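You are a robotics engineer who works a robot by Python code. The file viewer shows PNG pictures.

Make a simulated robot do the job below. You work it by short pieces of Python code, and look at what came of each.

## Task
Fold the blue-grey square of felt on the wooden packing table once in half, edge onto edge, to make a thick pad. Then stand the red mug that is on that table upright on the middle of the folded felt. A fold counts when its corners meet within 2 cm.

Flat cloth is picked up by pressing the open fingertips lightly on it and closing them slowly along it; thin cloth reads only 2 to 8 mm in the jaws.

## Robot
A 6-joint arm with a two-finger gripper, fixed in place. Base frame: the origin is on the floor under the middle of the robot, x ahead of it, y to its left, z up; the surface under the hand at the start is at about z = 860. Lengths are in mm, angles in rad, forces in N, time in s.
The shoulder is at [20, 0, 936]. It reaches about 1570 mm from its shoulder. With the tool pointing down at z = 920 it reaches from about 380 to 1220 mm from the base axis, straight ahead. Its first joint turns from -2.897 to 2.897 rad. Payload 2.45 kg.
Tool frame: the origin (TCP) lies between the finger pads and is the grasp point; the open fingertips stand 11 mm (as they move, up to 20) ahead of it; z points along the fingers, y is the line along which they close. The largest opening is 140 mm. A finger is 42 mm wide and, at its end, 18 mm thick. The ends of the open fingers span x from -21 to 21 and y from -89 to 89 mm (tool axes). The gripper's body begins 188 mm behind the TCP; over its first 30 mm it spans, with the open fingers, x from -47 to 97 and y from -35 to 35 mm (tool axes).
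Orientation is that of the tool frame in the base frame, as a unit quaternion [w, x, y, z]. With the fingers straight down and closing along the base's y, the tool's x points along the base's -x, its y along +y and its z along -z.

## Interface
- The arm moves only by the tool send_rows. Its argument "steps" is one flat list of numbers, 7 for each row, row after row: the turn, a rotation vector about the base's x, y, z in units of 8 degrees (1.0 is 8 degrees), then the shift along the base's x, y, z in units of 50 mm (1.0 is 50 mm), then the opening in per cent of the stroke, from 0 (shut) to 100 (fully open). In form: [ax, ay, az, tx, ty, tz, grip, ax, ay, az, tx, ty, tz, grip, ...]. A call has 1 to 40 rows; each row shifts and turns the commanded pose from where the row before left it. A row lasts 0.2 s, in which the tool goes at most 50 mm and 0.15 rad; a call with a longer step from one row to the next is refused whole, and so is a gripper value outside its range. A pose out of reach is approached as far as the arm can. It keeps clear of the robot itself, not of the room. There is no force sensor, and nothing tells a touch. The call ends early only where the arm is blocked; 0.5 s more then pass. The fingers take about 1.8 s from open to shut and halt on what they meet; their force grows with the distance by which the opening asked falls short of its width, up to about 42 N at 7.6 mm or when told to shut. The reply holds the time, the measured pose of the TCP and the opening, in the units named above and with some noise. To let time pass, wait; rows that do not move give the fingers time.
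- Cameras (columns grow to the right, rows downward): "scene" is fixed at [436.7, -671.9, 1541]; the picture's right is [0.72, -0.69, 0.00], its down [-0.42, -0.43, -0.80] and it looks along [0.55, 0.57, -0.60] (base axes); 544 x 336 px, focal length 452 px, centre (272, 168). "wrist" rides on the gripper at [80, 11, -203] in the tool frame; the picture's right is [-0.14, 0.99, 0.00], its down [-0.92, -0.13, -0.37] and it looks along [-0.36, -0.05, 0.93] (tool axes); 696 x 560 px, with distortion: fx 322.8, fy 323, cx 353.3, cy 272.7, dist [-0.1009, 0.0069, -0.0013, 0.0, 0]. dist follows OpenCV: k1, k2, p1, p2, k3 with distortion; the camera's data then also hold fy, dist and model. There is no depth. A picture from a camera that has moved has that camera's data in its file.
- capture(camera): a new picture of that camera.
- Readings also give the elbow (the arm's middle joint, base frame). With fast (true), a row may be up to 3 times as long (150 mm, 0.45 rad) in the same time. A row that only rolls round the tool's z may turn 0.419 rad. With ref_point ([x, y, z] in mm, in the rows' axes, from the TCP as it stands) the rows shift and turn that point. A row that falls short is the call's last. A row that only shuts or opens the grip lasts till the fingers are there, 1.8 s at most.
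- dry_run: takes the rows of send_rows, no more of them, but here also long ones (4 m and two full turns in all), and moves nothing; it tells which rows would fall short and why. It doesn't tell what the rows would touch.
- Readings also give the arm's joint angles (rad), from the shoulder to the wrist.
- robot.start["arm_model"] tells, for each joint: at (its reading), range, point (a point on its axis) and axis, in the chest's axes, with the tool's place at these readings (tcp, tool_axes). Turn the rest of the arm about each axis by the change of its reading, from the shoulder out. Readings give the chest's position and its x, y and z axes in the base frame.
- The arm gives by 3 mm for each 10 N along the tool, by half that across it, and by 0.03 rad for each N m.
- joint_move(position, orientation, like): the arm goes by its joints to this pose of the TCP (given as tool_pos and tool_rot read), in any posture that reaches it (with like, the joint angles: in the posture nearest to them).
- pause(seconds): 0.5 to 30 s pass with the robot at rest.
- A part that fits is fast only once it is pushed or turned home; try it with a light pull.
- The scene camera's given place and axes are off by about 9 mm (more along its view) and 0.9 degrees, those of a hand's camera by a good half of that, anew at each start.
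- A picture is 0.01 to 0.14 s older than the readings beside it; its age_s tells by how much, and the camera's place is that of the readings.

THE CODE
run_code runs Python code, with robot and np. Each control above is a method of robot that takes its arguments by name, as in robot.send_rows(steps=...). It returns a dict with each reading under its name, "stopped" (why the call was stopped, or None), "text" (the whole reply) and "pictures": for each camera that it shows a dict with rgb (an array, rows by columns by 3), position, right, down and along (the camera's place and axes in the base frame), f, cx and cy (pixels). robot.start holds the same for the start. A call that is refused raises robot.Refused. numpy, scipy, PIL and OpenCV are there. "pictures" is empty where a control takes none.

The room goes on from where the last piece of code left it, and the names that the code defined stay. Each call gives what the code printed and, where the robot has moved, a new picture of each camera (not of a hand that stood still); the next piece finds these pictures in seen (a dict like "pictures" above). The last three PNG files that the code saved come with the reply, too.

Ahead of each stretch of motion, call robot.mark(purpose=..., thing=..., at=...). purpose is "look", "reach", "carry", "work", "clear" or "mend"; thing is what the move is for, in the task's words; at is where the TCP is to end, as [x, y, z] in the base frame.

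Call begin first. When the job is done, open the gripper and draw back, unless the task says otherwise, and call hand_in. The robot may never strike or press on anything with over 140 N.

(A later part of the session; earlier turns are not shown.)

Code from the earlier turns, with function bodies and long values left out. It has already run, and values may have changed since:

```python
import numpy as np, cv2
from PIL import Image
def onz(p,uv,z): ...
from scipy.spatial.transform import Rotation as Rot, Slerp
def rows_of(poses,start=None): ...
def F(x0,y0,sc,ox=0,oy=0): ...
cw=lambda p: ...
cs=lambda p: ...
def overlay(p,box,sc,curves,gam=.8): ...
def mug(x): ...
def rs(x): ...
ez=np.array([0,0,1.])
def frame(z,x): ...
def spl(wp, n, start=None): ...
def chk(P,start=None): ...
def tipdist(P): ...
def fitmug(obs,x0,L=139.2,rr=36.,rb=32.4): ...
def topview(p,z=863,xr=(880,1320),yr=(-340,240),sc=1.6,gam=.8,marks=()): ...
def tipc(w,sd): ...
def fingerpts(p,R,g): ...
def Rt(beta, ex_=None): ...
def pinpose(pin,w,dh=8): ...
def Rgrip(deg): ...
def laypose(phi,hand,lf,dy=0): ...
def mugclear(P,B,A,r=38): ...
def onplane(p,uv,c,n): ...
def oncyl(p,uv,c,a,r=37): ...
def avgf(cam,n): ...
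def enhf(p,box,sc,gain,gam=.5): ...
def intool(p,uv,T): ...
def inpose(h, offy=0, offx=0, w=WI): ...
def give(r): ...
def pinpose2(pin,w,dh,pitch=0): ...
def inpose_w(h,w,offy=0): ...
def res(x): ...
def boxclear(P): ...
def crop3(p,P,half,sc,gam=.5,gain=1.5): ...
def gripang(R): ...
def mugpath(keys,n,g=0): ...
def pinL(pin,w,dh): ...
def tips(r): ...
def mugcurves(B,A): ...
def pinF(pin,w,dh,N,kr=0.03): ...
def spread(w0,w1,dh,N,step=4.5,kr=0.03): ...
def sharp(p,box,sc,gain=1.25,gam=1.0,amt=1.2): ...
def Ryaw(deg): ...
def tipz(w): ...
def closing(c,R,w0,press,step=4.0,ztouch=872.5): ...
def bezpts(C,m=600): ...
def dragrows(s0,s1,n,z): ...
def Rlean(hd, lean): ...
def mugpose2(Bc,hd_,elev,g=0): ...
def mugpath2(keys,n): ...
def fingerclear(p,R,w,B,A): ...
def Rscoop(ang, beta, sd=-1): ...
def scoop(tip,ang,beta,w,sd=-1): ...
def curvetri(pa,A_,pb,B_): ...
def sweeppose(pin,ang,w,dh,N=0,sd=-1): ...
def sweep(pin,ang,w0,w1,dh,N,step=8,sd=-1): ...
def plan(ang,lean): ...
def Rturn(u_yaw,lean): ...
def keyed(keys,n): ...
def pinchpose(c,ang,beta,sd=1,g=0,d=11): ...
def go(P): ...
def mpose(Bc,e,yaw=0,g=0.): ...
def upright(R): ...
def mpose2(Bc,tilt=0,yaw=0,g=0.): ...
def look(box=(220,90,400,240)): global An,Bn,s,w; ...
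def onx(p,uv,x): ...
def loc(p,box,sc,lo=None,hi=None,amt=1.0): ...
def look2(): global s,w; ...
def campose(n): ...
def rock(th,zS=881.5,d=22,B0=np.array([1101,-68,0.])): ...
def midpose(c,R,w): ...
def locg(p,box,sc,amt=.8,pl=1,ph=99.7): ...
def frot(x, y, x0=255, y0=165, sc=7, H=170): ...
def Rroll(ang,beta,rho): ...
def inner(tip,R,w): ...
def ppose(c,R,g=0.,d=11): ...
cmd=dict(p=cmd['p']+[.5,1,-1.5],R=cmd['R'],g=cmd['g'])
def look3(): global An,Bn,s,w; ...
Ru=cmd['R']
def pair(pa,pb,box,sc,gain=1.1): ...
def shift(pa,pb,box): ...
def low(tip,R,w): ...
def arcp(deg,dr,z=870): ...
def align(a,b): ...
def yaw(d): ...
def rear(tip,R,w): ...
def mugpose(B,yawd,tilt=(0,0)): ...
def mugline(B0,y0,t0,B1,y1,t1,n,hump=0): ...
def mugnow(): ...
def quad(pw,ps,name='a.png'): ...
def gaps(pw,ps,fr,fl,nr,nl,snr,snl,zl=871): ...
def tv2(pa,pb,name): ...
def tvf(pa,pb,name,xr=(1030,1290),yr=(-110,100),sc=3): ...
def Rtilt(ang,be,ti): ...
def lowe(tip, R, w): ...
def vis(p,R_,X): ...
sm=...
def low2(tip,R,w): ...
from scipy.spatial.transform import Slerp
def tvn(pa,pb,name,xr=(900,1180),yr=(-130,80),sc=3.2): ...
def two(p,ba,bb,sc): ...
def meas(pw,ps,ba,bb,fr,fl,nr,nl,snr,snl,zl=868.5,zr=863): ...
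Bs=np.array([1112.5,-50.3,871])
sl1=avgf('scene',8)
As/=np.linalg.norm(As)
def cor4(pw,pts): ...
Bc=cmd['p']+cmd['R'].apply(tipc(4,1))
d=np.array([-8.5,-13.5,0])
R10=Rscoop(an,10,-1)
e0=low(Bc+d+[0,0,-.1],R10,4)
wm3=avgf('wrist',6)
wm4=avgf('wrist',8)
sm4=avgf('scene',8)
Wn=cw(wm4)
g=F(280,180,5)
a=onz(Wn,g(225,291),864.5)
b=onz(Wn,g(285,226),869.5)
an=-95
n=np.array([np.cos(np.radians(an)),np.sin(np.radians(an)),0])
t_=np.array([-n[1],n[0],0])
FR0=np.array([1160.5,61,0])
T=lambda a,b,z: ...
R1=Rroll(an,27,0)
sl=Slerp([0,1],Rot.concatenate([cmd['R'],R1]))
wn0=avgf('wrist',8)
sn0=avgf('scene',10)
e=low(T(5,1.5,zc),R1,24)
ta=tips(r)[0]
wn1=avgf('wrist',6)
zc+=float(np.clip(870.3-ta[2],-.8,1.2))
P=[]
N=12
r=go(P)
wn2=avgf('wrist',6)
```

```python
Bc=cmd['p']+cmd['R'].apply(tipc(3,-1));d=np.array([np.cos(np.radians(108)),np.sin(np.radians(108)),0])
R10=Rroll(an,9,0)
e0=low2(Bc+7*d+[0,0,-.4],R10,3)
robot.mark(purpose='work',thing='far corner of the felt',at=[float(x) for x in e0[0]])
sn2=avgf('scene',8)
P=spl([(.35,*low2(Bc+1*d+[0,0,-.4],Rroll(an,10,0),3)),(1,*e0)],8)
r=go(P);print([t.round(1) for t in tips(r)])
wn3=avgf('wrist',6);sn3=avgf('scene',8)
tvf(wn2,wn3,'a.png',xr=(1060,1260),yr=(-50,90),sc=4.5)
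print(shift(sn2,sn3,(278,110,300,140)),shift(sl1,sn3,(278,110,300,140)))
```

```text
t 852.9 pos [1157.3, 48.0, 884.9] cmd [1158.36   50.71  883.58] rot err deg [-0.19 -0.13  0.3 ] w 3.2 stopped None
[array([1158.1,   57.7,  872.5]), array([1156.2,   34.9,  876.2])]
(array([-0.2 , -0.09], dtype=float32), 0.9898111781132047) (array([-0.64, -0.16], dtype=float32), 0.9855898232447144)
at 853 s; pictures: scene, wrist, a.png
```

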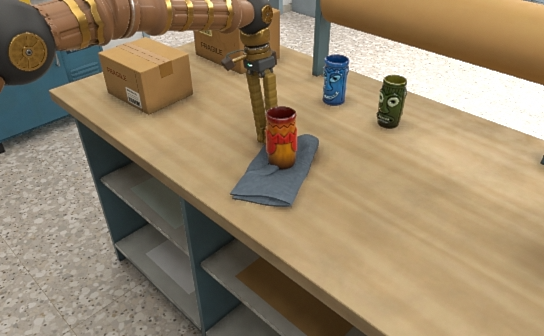

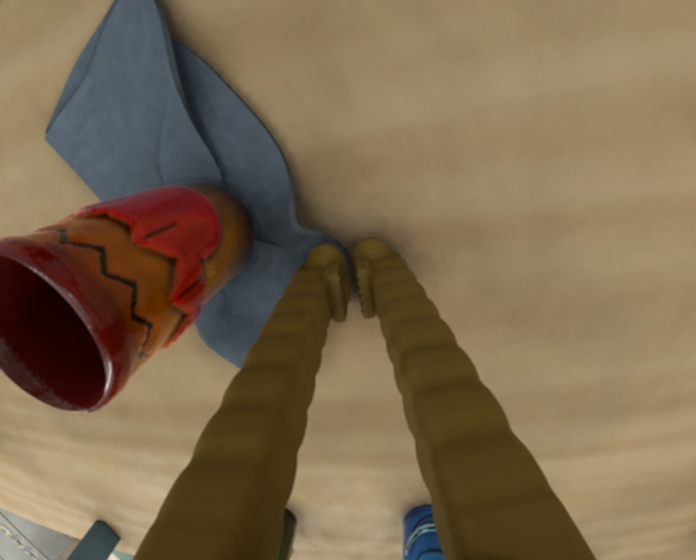

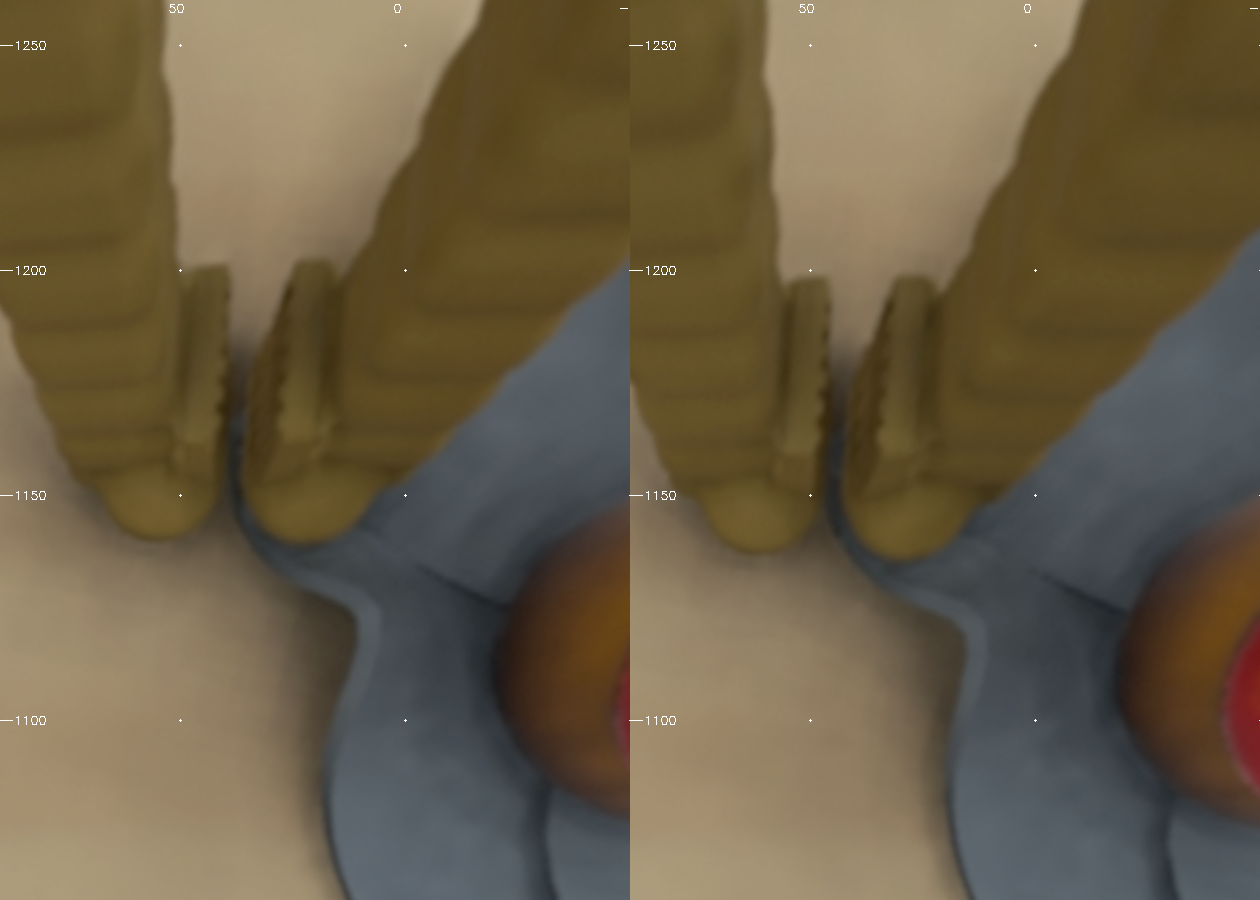

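```python
Bc2=cmd['p']+cmd['R'].apply(tipc(3,-1));d2=np.array([np.cos(np.radians(118)),np.sin(np.radians(118)),0])
e0=low2(Bc2+2.5*d2,R10,3)
robot.mark(purpose='work',thing='far corner of the felt',at=[float(x) for x in e0[0]])
r=go(spl([(1,*e0)],3));print([t.round(1) for t in tips(r)])
e=low((1146,92,903),Rroll(-90,24,0),50)
robot.mark(purpose='clear',thing='far corner of the felt',at=[float(x) for x in e[0]])
P=spl([(.42,e0[0]+[0,0.5,11],R10,5/1.4),(1,*e)],15);chk(P)
r=go(P);robot.pause(seconds=1.5)
wn4=avgf('wrist',8);sn4=avgf('scene',10)
loc(wn4,(290,200,410,320),8).save('c.png')
tvf(wn0,wn4,'a.png',xr=(1060,1260),yr=(-50,90),sc=4.5)
loc(sn4,(222,150,312,212),12).save('b.png')
print(shift(sl1,sn4,(278,110,300,140)))
```

```text
t 853.8 pos [1159.5, 51.8, 884.1] cmd [1157.19   52.92  883.58] rot err deg [-0.19 -0.13  0.3 ] w 3.2 stopped None
[array([1160.3,   61.5,  871.7]), array([1158.4,   38.7,  875.4])]
rows 15 max mm 5.7 max rad 0.047
t 857.9 pos [1145.3, 62.5, 927.7] cmd [1146.     64.32  926.88] rot err deg [ 0.1  -0.13  0.5 ] w 49.4 stopped None
(array([-1.19, -0.31], dtype=float32), 0.9720076747929047)
at 859 s; pictures: scene, wrist, c.png, a.png, b.png
```

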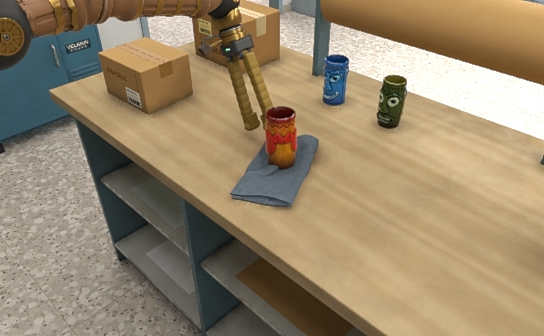

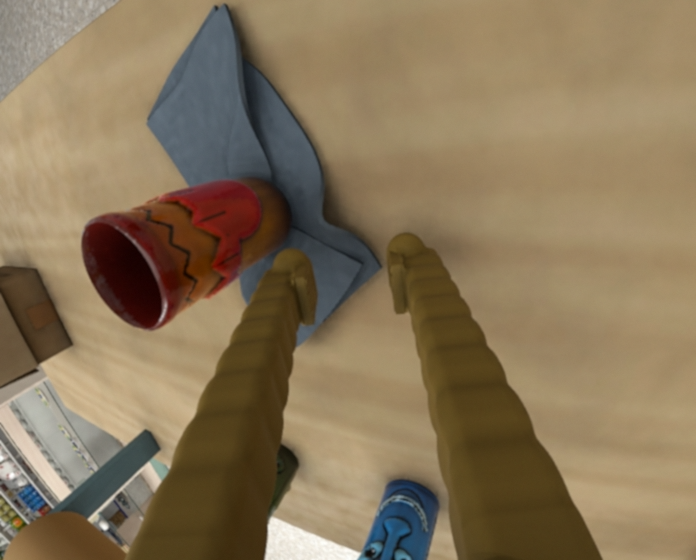

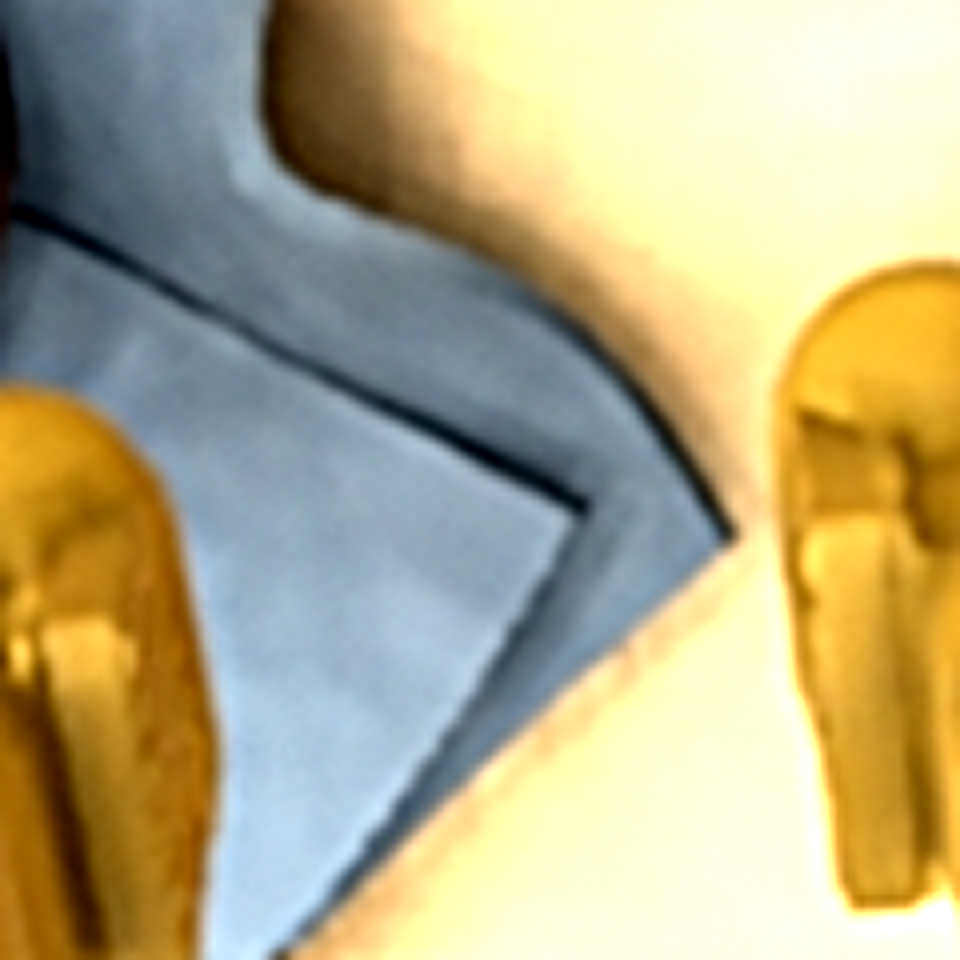

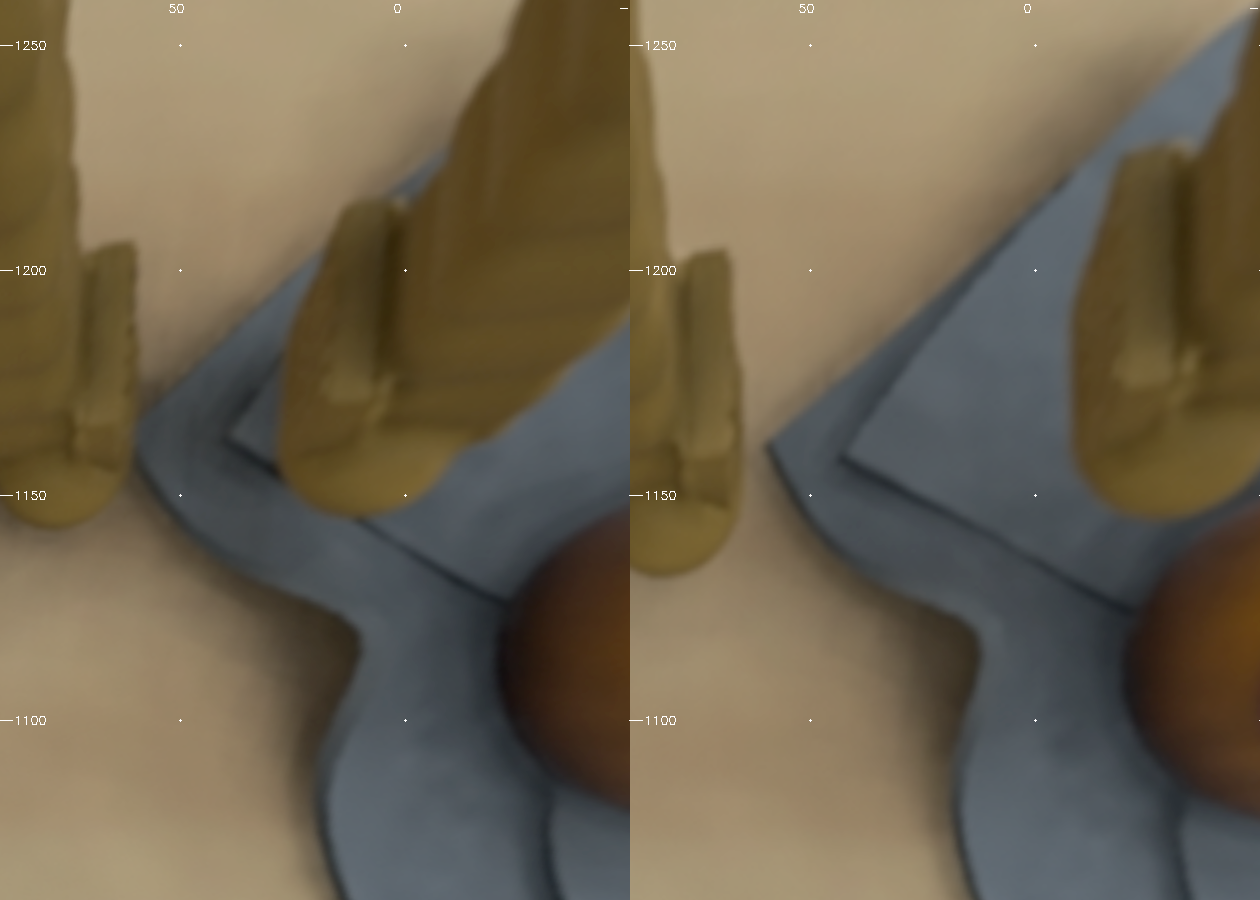

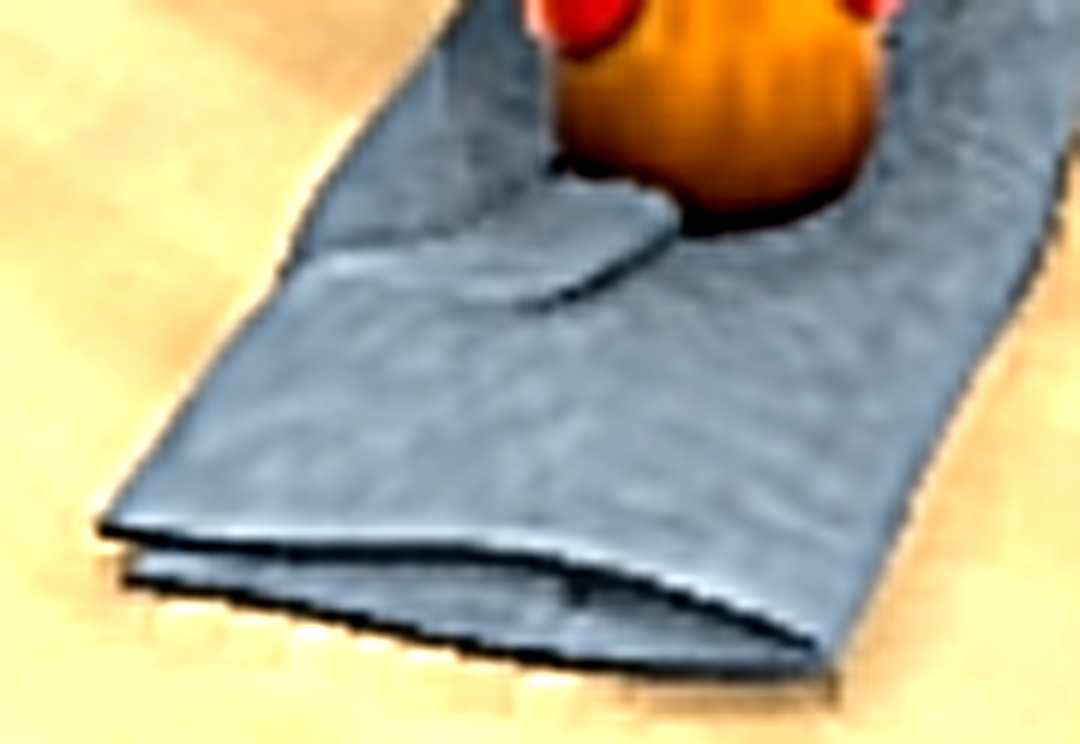

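```python
W5=cw(wn4);f=F(290,200,8)
for zr in (862,864.5,868):
    a=onz(W5,f(736,541),zr);b=onz(W5,f(586,508),868.5);print(a.round(1),b.round(1),(b-a).round(1),np.linalg.norm(b-a).round(1))
```

```text
[1163.5   58.1  862. ] [1157.6   44.2  868.5] [ -5.9 -13.9   6.5] 16.5
[1162.5   59.1  864.5] [1157.6   44.2  868.5] [ -4.9 -14.9   4. ] 16.2
[1161.1   60.4  868. ] [1157.6   44.2  868.5] [ -3.5 -16.2   0.5] 16.6
at 859 s; pictures: none, as the robot has not moved
```

```python
an=-112;n=np.array([np.cos(np.radians(an)),np.sin(np.radians(an)),0]);t_=np.array([-n[1],n[0],0])
FR0=np.array([1162.5,59.1,0]);T=lambda a,b,z:FR0+a*n+b*t_+[0,0,z]
R1=Rroll(an,27,0);e=low(T(-15,4,874.5),R1,24)
P=spl([(.68,*low(T(-19,3,884),R1,24)),(1,*e)],11);chk(P)
print(min(min(c[0] for c in fingerclear(p,R,g_*1.4,Bs,As)) for p,R,g_ in P+[low(T(6,4,871),R1,24),low(T(8,4,871),Rroll(an,12,0),3)]))
robot.mark(purpose='reach',thing='far corner of the felt',at=[float(x) for x in e[0]])
r=go(P);ta=tips(r)[0];err=ta-T(-15,4,874.5);print(ta.round(1),err.round(1))
zc=float(870.9-np.clip(err[2],-2,1)*.6+.3);print(zc)
e=low(T(3,4,zc),R1,24)
robot.mark(purpose='work',thing='far corner of the felt',at=[float(x) for x in e[0]])
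r=go(spl([(.3,*low(T(-11.5,4,zc),R1,24)),(1,*e)],11));ta=tips(r)[0];print(ta.round(1),((ta-FR0)@n).round(1))
wn5=avgf('wrist',6)
tvf(wn4,wn5,'a.png',xr=(1060,1260),yr=(-50,90),sc=4.5)
loc(wn5,(290,200,410,320),8).save('c.png')
```

```text
rows 11 max mm 5.7 max rad 0.077
27.1
t 861.8 pos [1165.0, 57.6, 893.2] cmd [1166.36   57.96  894.29] rot err deg [-0.23 -0.17  0.36] w 24.8 stopped None
[1170.6   71.4  873.2] [-1.2 -0.1 -1.3]
871.9851344361692
t 864.3 pos [1158.5, 38.9, 890.9] cmd [1159.61   41.28  891.77] rot err deg [-0.23 -0.17  0.36] w 24.8 stopped None
[1164.1   52.7  870.9] 5.3
at 864 s; pictures: scene, wrist, a.png, c.png
```

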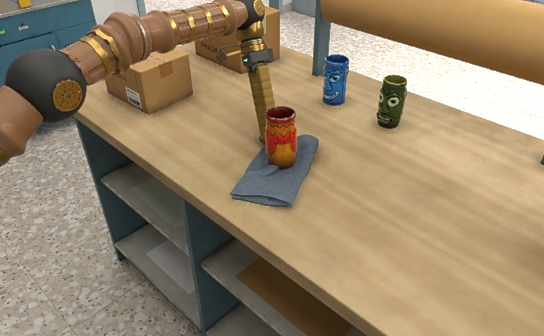

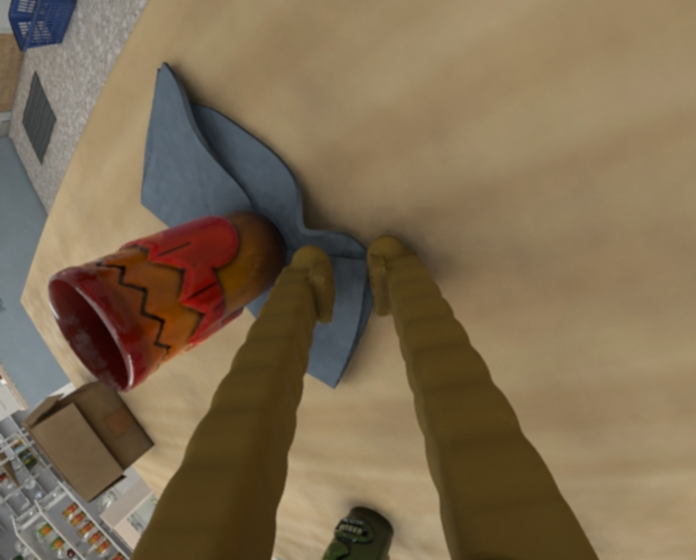

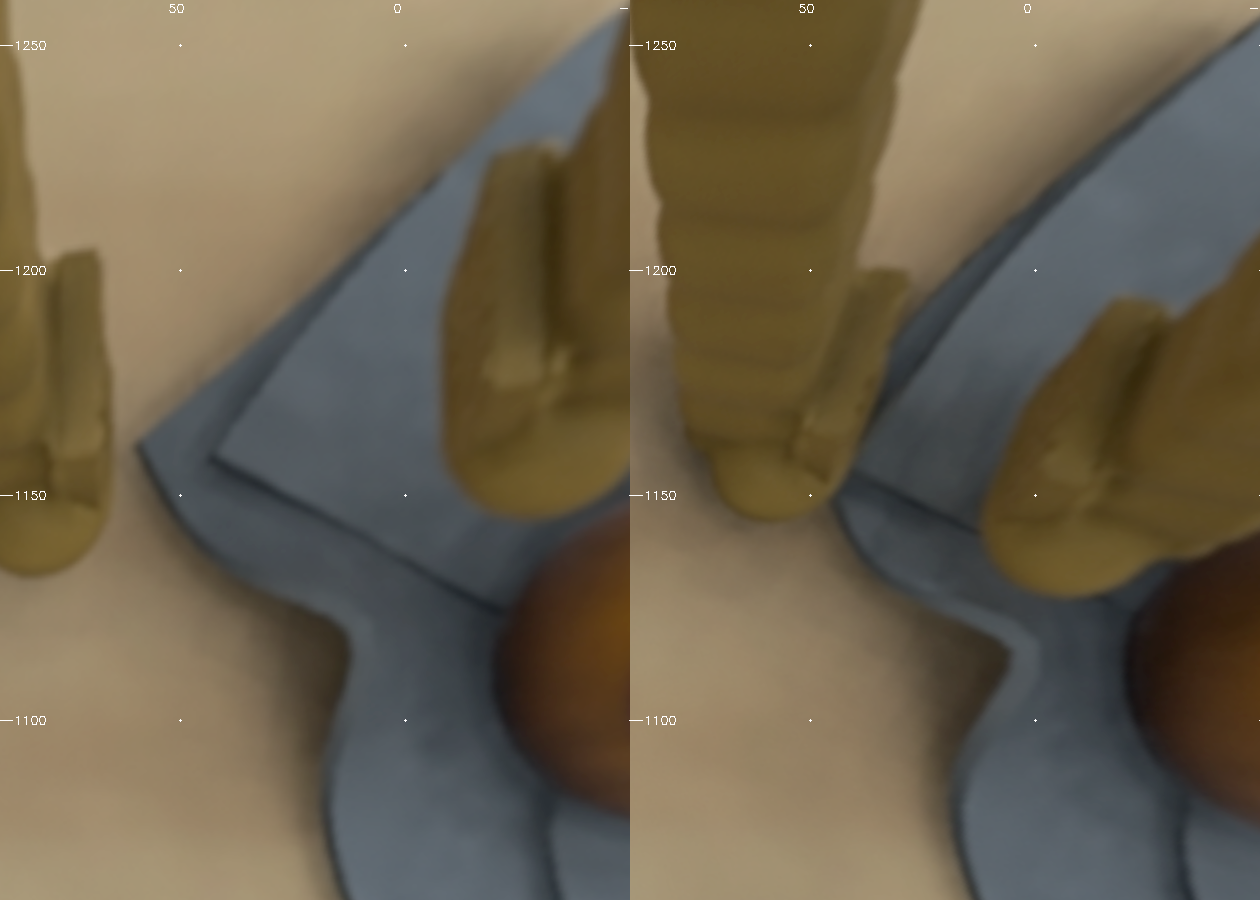

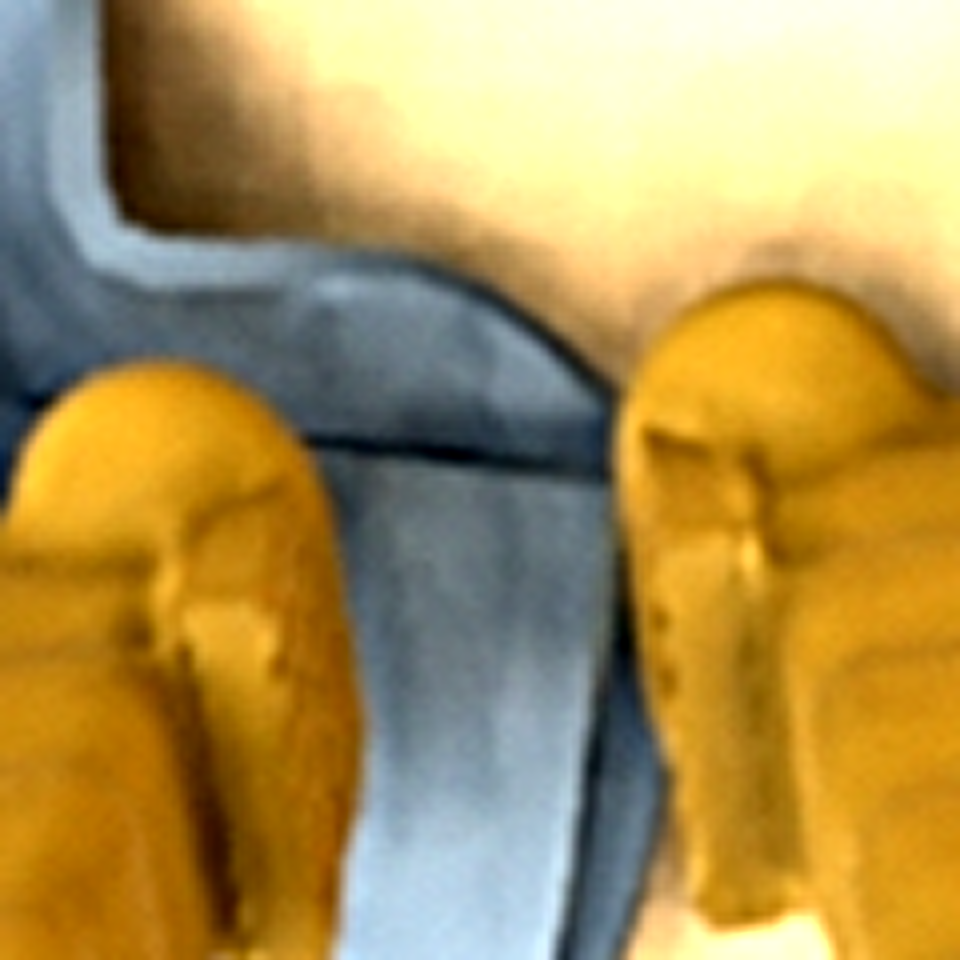

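```python
zc-=.4
P=[];N=12
for i in range(1,N+1):
    s=i/N
    be=27-15*sm((s-.25)/.75);wn=24-21*sm((s-.15)/.65);wc=24-21*sm((s-.05)/.65);u=sm(s/.4)
    p,R_,g_=low(T(3+3*u,4,zc+.4*(1-u)-1.0*sm((s-.75)/.25)),Rroll(an,be,0),wn);P.append((p,R_,wc/1.4))
robot.mark(purpose='work',thing='far corner of the felt',at=[float(x) for x in P[-1][0]])
r=go(P);print([t.round(1) for t in tips(r)],((tips(r)[0]-FR0)@n).round(1),[ (cmd['p']+cmd['R'].apply(tipc(3,s))).round(1) for s in (1,-1)])
wn6=avgf('wrist',6);sn6=avgf('scene',8)
Bc=cmd['p']+cmd['R'].apply(tipc(3,-1));d=np.array([np.cos(np.radians(80)),np.sin(np.radians(80)),0])
R10=Rroll(an,9,0)
e0=low2(Bc+6*d+[0,0,-.2],R10,3)
P=spl([(.35,*low2(Bc+1*d+[0,0,-.2],Rroll(an,10,0),3)),(1,*e0)],8)
r=go(P);print([t.round(1) for t in tips(r)],((tips(r)[0]-FR0)@n).round(1))
wn7=avgf('wrist',6);sn7=avgf('scene',8)
tvf(wn6,wn7,'a.png',xr=(1060,1260),yr=(-50,90),sc=4.5)
print(shift(sn6,sn7,(278,110,300,140)),shift(sl1,sn7,(278,110,300,140)))
```

```text
t 867.5 pos [1163.0, 42.5, 883.9] cmd [1160.58   43.67  883.45] rot err deg [-0.29 -0.03  0.21] w 1.8 stopped None
[array([1166.1,   50.3,  871.2]), array([1158.2,   30.5,  875.8])] 6.8 [array([1164. ,   52. ,  870.6]), array([1155.5,   31.2,  875.4])]
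t 869.5 pos [1160.6, 46.7, 884.6] cmd [1161.46   49.17  883.95] rot err deg [-0.26 -0.17  0.17] w 2.3 stopped None
[array([1164.1,   55.3,  872.3]), array([1155.9,   34.9,  875.8])] 2.9
(array([-0.21,  0.06], dtype=float32), 0.9888242797622561) (array([-1.43, -0.33], dtype=float32), 0.958804629798522)
at 870 s; pictures: scene, wrist, a.png
```

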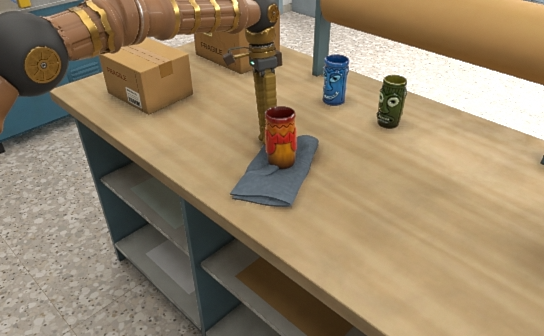

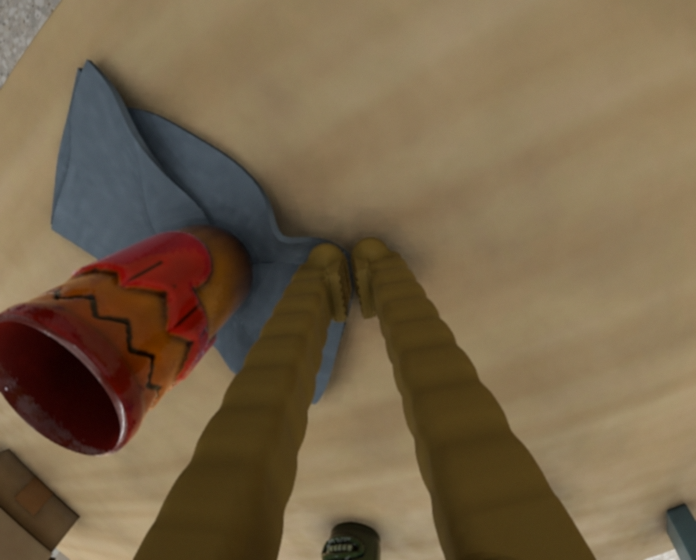

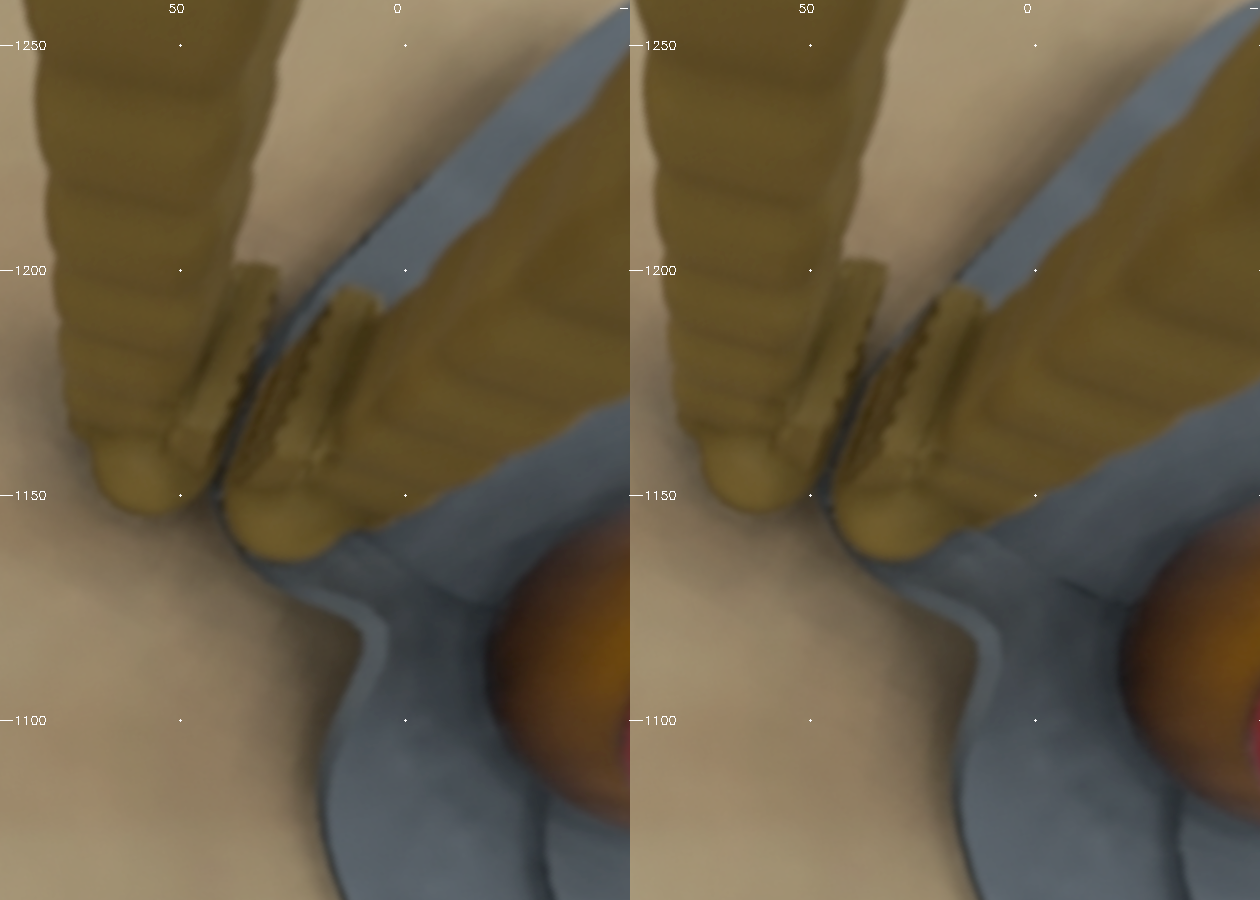

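```python
e=low((1146,92,903),Rroll(-90,24,0),50)
robot.mark(purpose='clear',thing='far corner of the felt',at=[float(x) for x in e[0]])
P=spl([(.15,e0[0]+[0.3,1.5,.3],R10,3/1.4),(.48,e0[0]+[0.5,2.5,11],R10,5/1.4),(1,*e)],18);chk(P)
r=go(P);robot.pause(seconds=1.5)
wn8=avgf('wrist',8);sn8=avgf('scene',10)
loc(wn8,(290,200,410,320),8).save('c.png')
tvf(wn4,wn8,'a.png',xr=(1060,1260),yr=(-50,90),sc=4.5)
loc(sn8,(222,150,312,212),12).save('b.png')
print(shift(sl1,sn8,(278,110,300,140)))
```

```text
rows 18 max mm 5.6 max rad 0.074
t 874.0 pos [1147.4, 63.1, 926.5] cmd [1146.     64.32  926.88] rot err deg [-0.24 -0.06  0.25] w 53.2 stopped None
(array([-1.28, -0.34], dtype=float32), 0.9691990427577798)
at 875 s; pictures: scene, wrist, c.png, a.png, b.png
```

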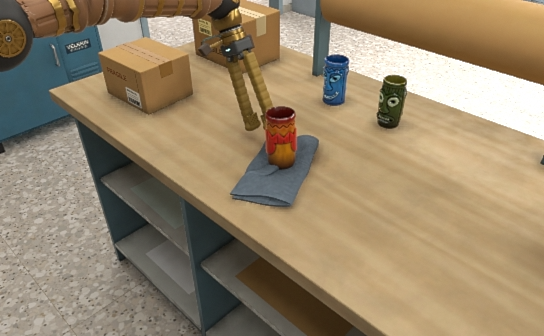

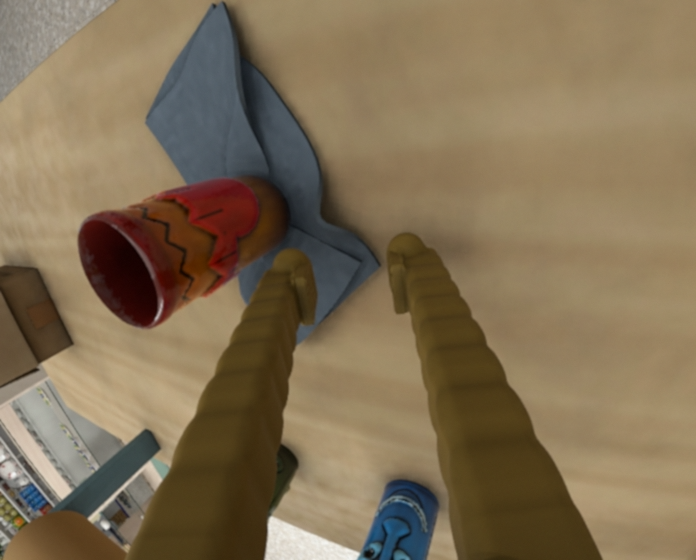

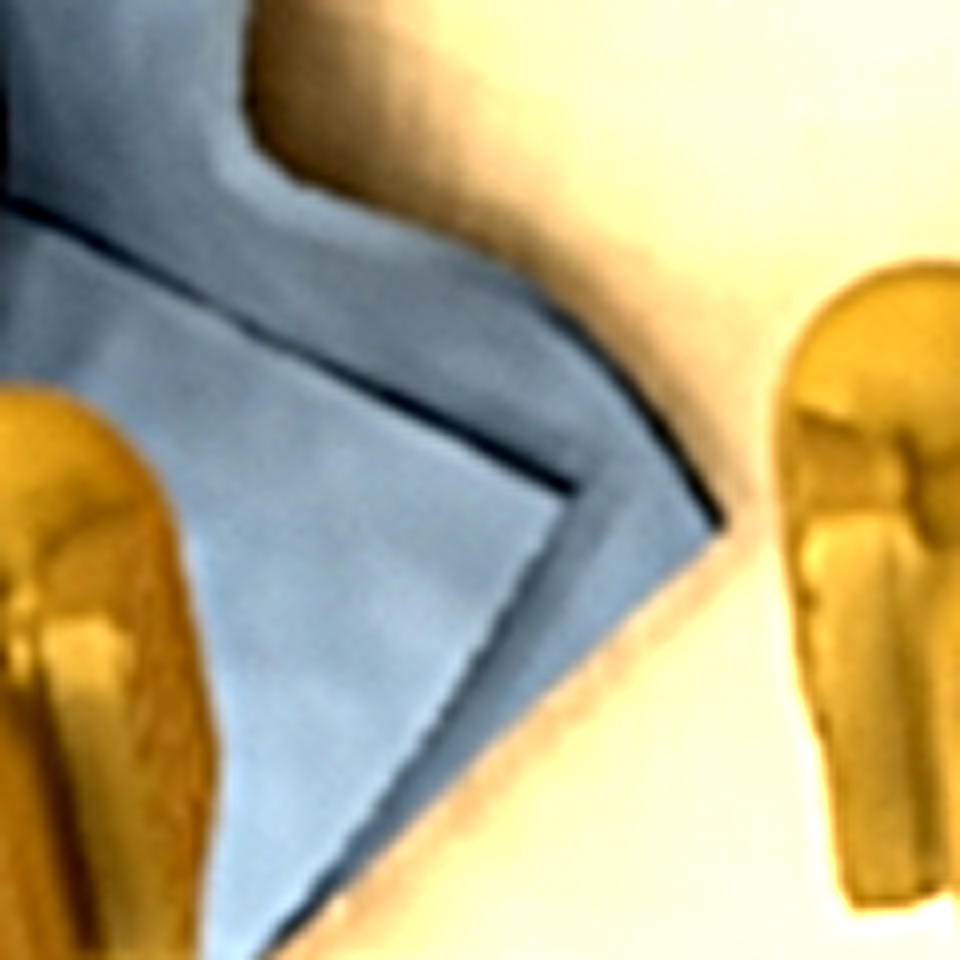

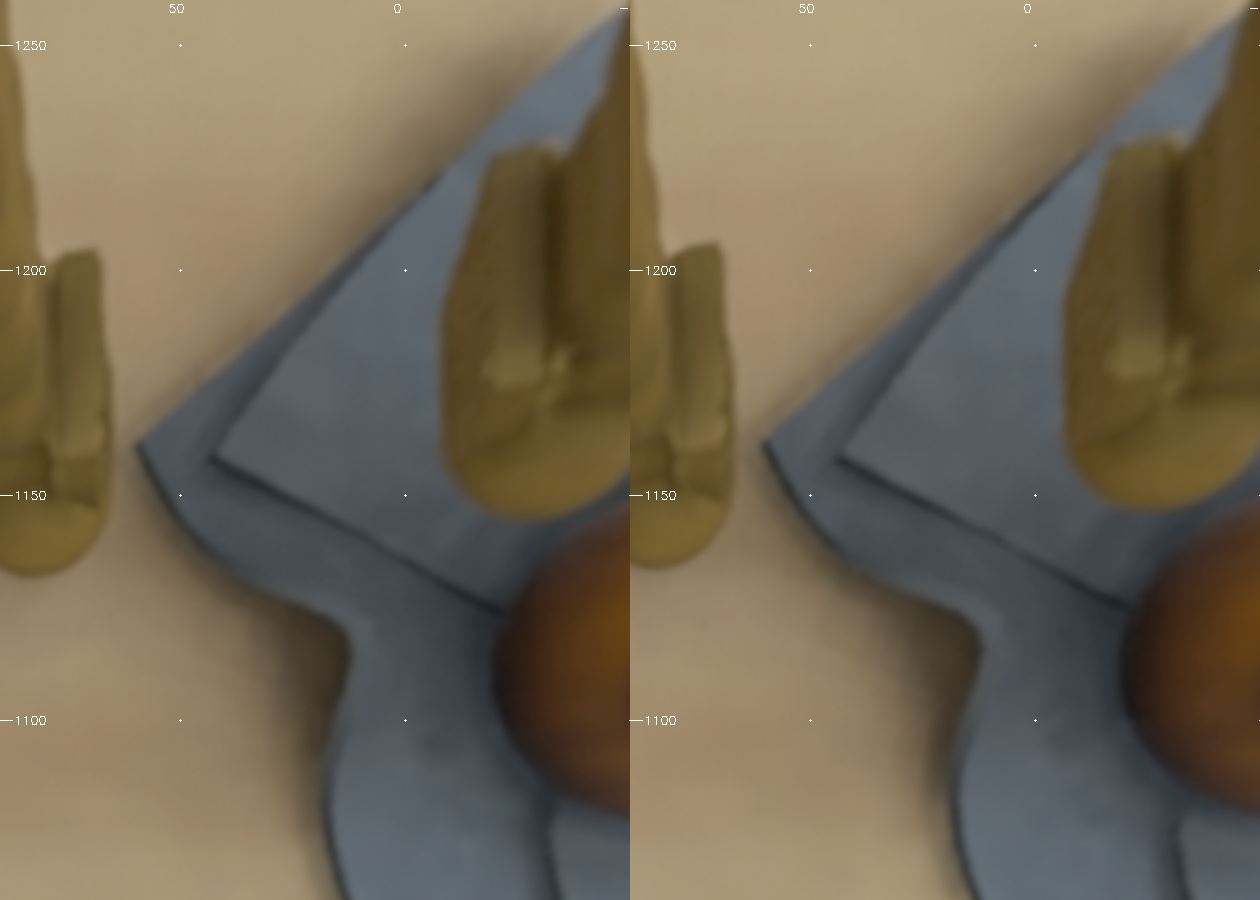

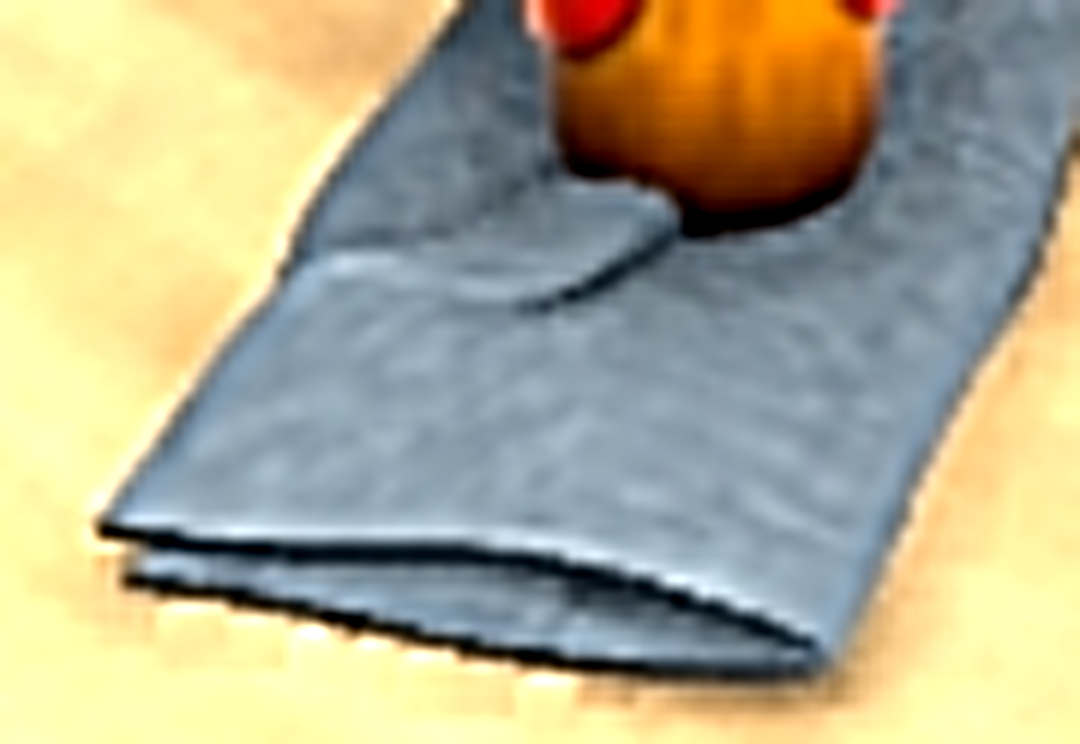

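```python
W5=cw(wn8)
a=onz(W5,f(725,527),864.5);b=onz(W5,f(575,493),868.5);print(a.round(1),b.round(1),(b-a).round(1),np.linalg.norm(b-a).round(1))
Bs=np.array([1112.3,-49.3,871]);As=np.array([-.008,.058,1]);As/=np.linalg.norm(As)
Rg=align(ez,As)*yaw(-12)*Ru;pg=Bs+77*As;zg=Rg.apply([0,0,1]);pre=pg-88*zg
sl=Slerp([0,1],Rot.concatenate([cmd['R'],Rg]))
P=spl([(.35,np.array([1132,78,975.]),sl(.3),72/1.4),(.72,np.array([1102,58,1015.]),sl(.82),100/1.4),(1,pre,Rg,104/1.4)],22);chk(P)
print(min(min(c[0] for c in fingerclear(p,R,g_*1.4,Bs,As)) for p,R,g_ in P),pre.round())
print(robot.dry_run(steps=rows_of(P)[0])['text'][:200])
```

```text
[1162.7   59.7  864.5] [1157.7   45.   868.5] [ -5.  -14.8   4. ] 16.1
rows 22 max mm 9.0 max rad 0.127
28.5 [1103.   24. 1002.]
every row is in reach
at 875 s; pictures: scene, wrist
```

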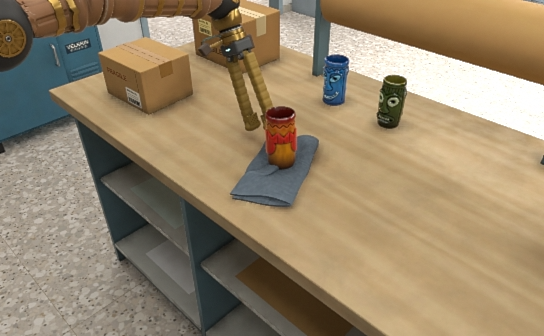

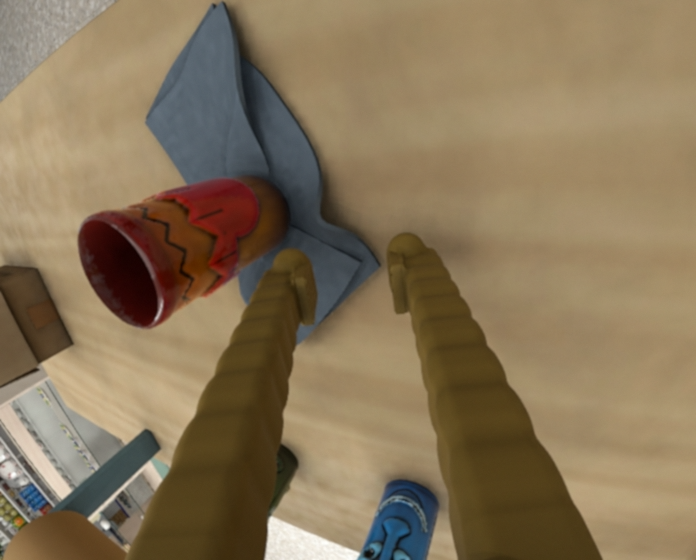

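```python
robot.mark(purpose='reach',thing='red mug',at=[float(x) for x in pg])
r=go(P)
wo0=avgf('wrist',8);so0=avgf('scene',12)
a=overlay(cw(wo0),(270,150,430,330),5,mugcurves(Bs,As));b=overlay(cs(so0),(255,98,310,173),12,mugcurves(Bs,As))
im=Image.new('RGB',(a.width+b.width,900));im.paste(a,(0,0));im.paste(b,(a.width,0));im.save('a.png')
ba,bb=cor4(wo0,[[1160,52,866],[937,-52,867]]);print(ba,bb)
two(wo0,ba,bb,14).save('c.png')
loc(so0,(222,150,312,212),12).save('b.png')
```

```text
t 880.5 pos [1104.2, 24.4, 999.6] cmd [1103.23   24.32 1001.62] rot err deg [0.05 0.05 0.03] w 104.0 stopped None
(283, 346, 333, 396) (492, 250, 542, 300)
at 881 s; pictures: scene, wrist, a.png, c.png, b.png
```

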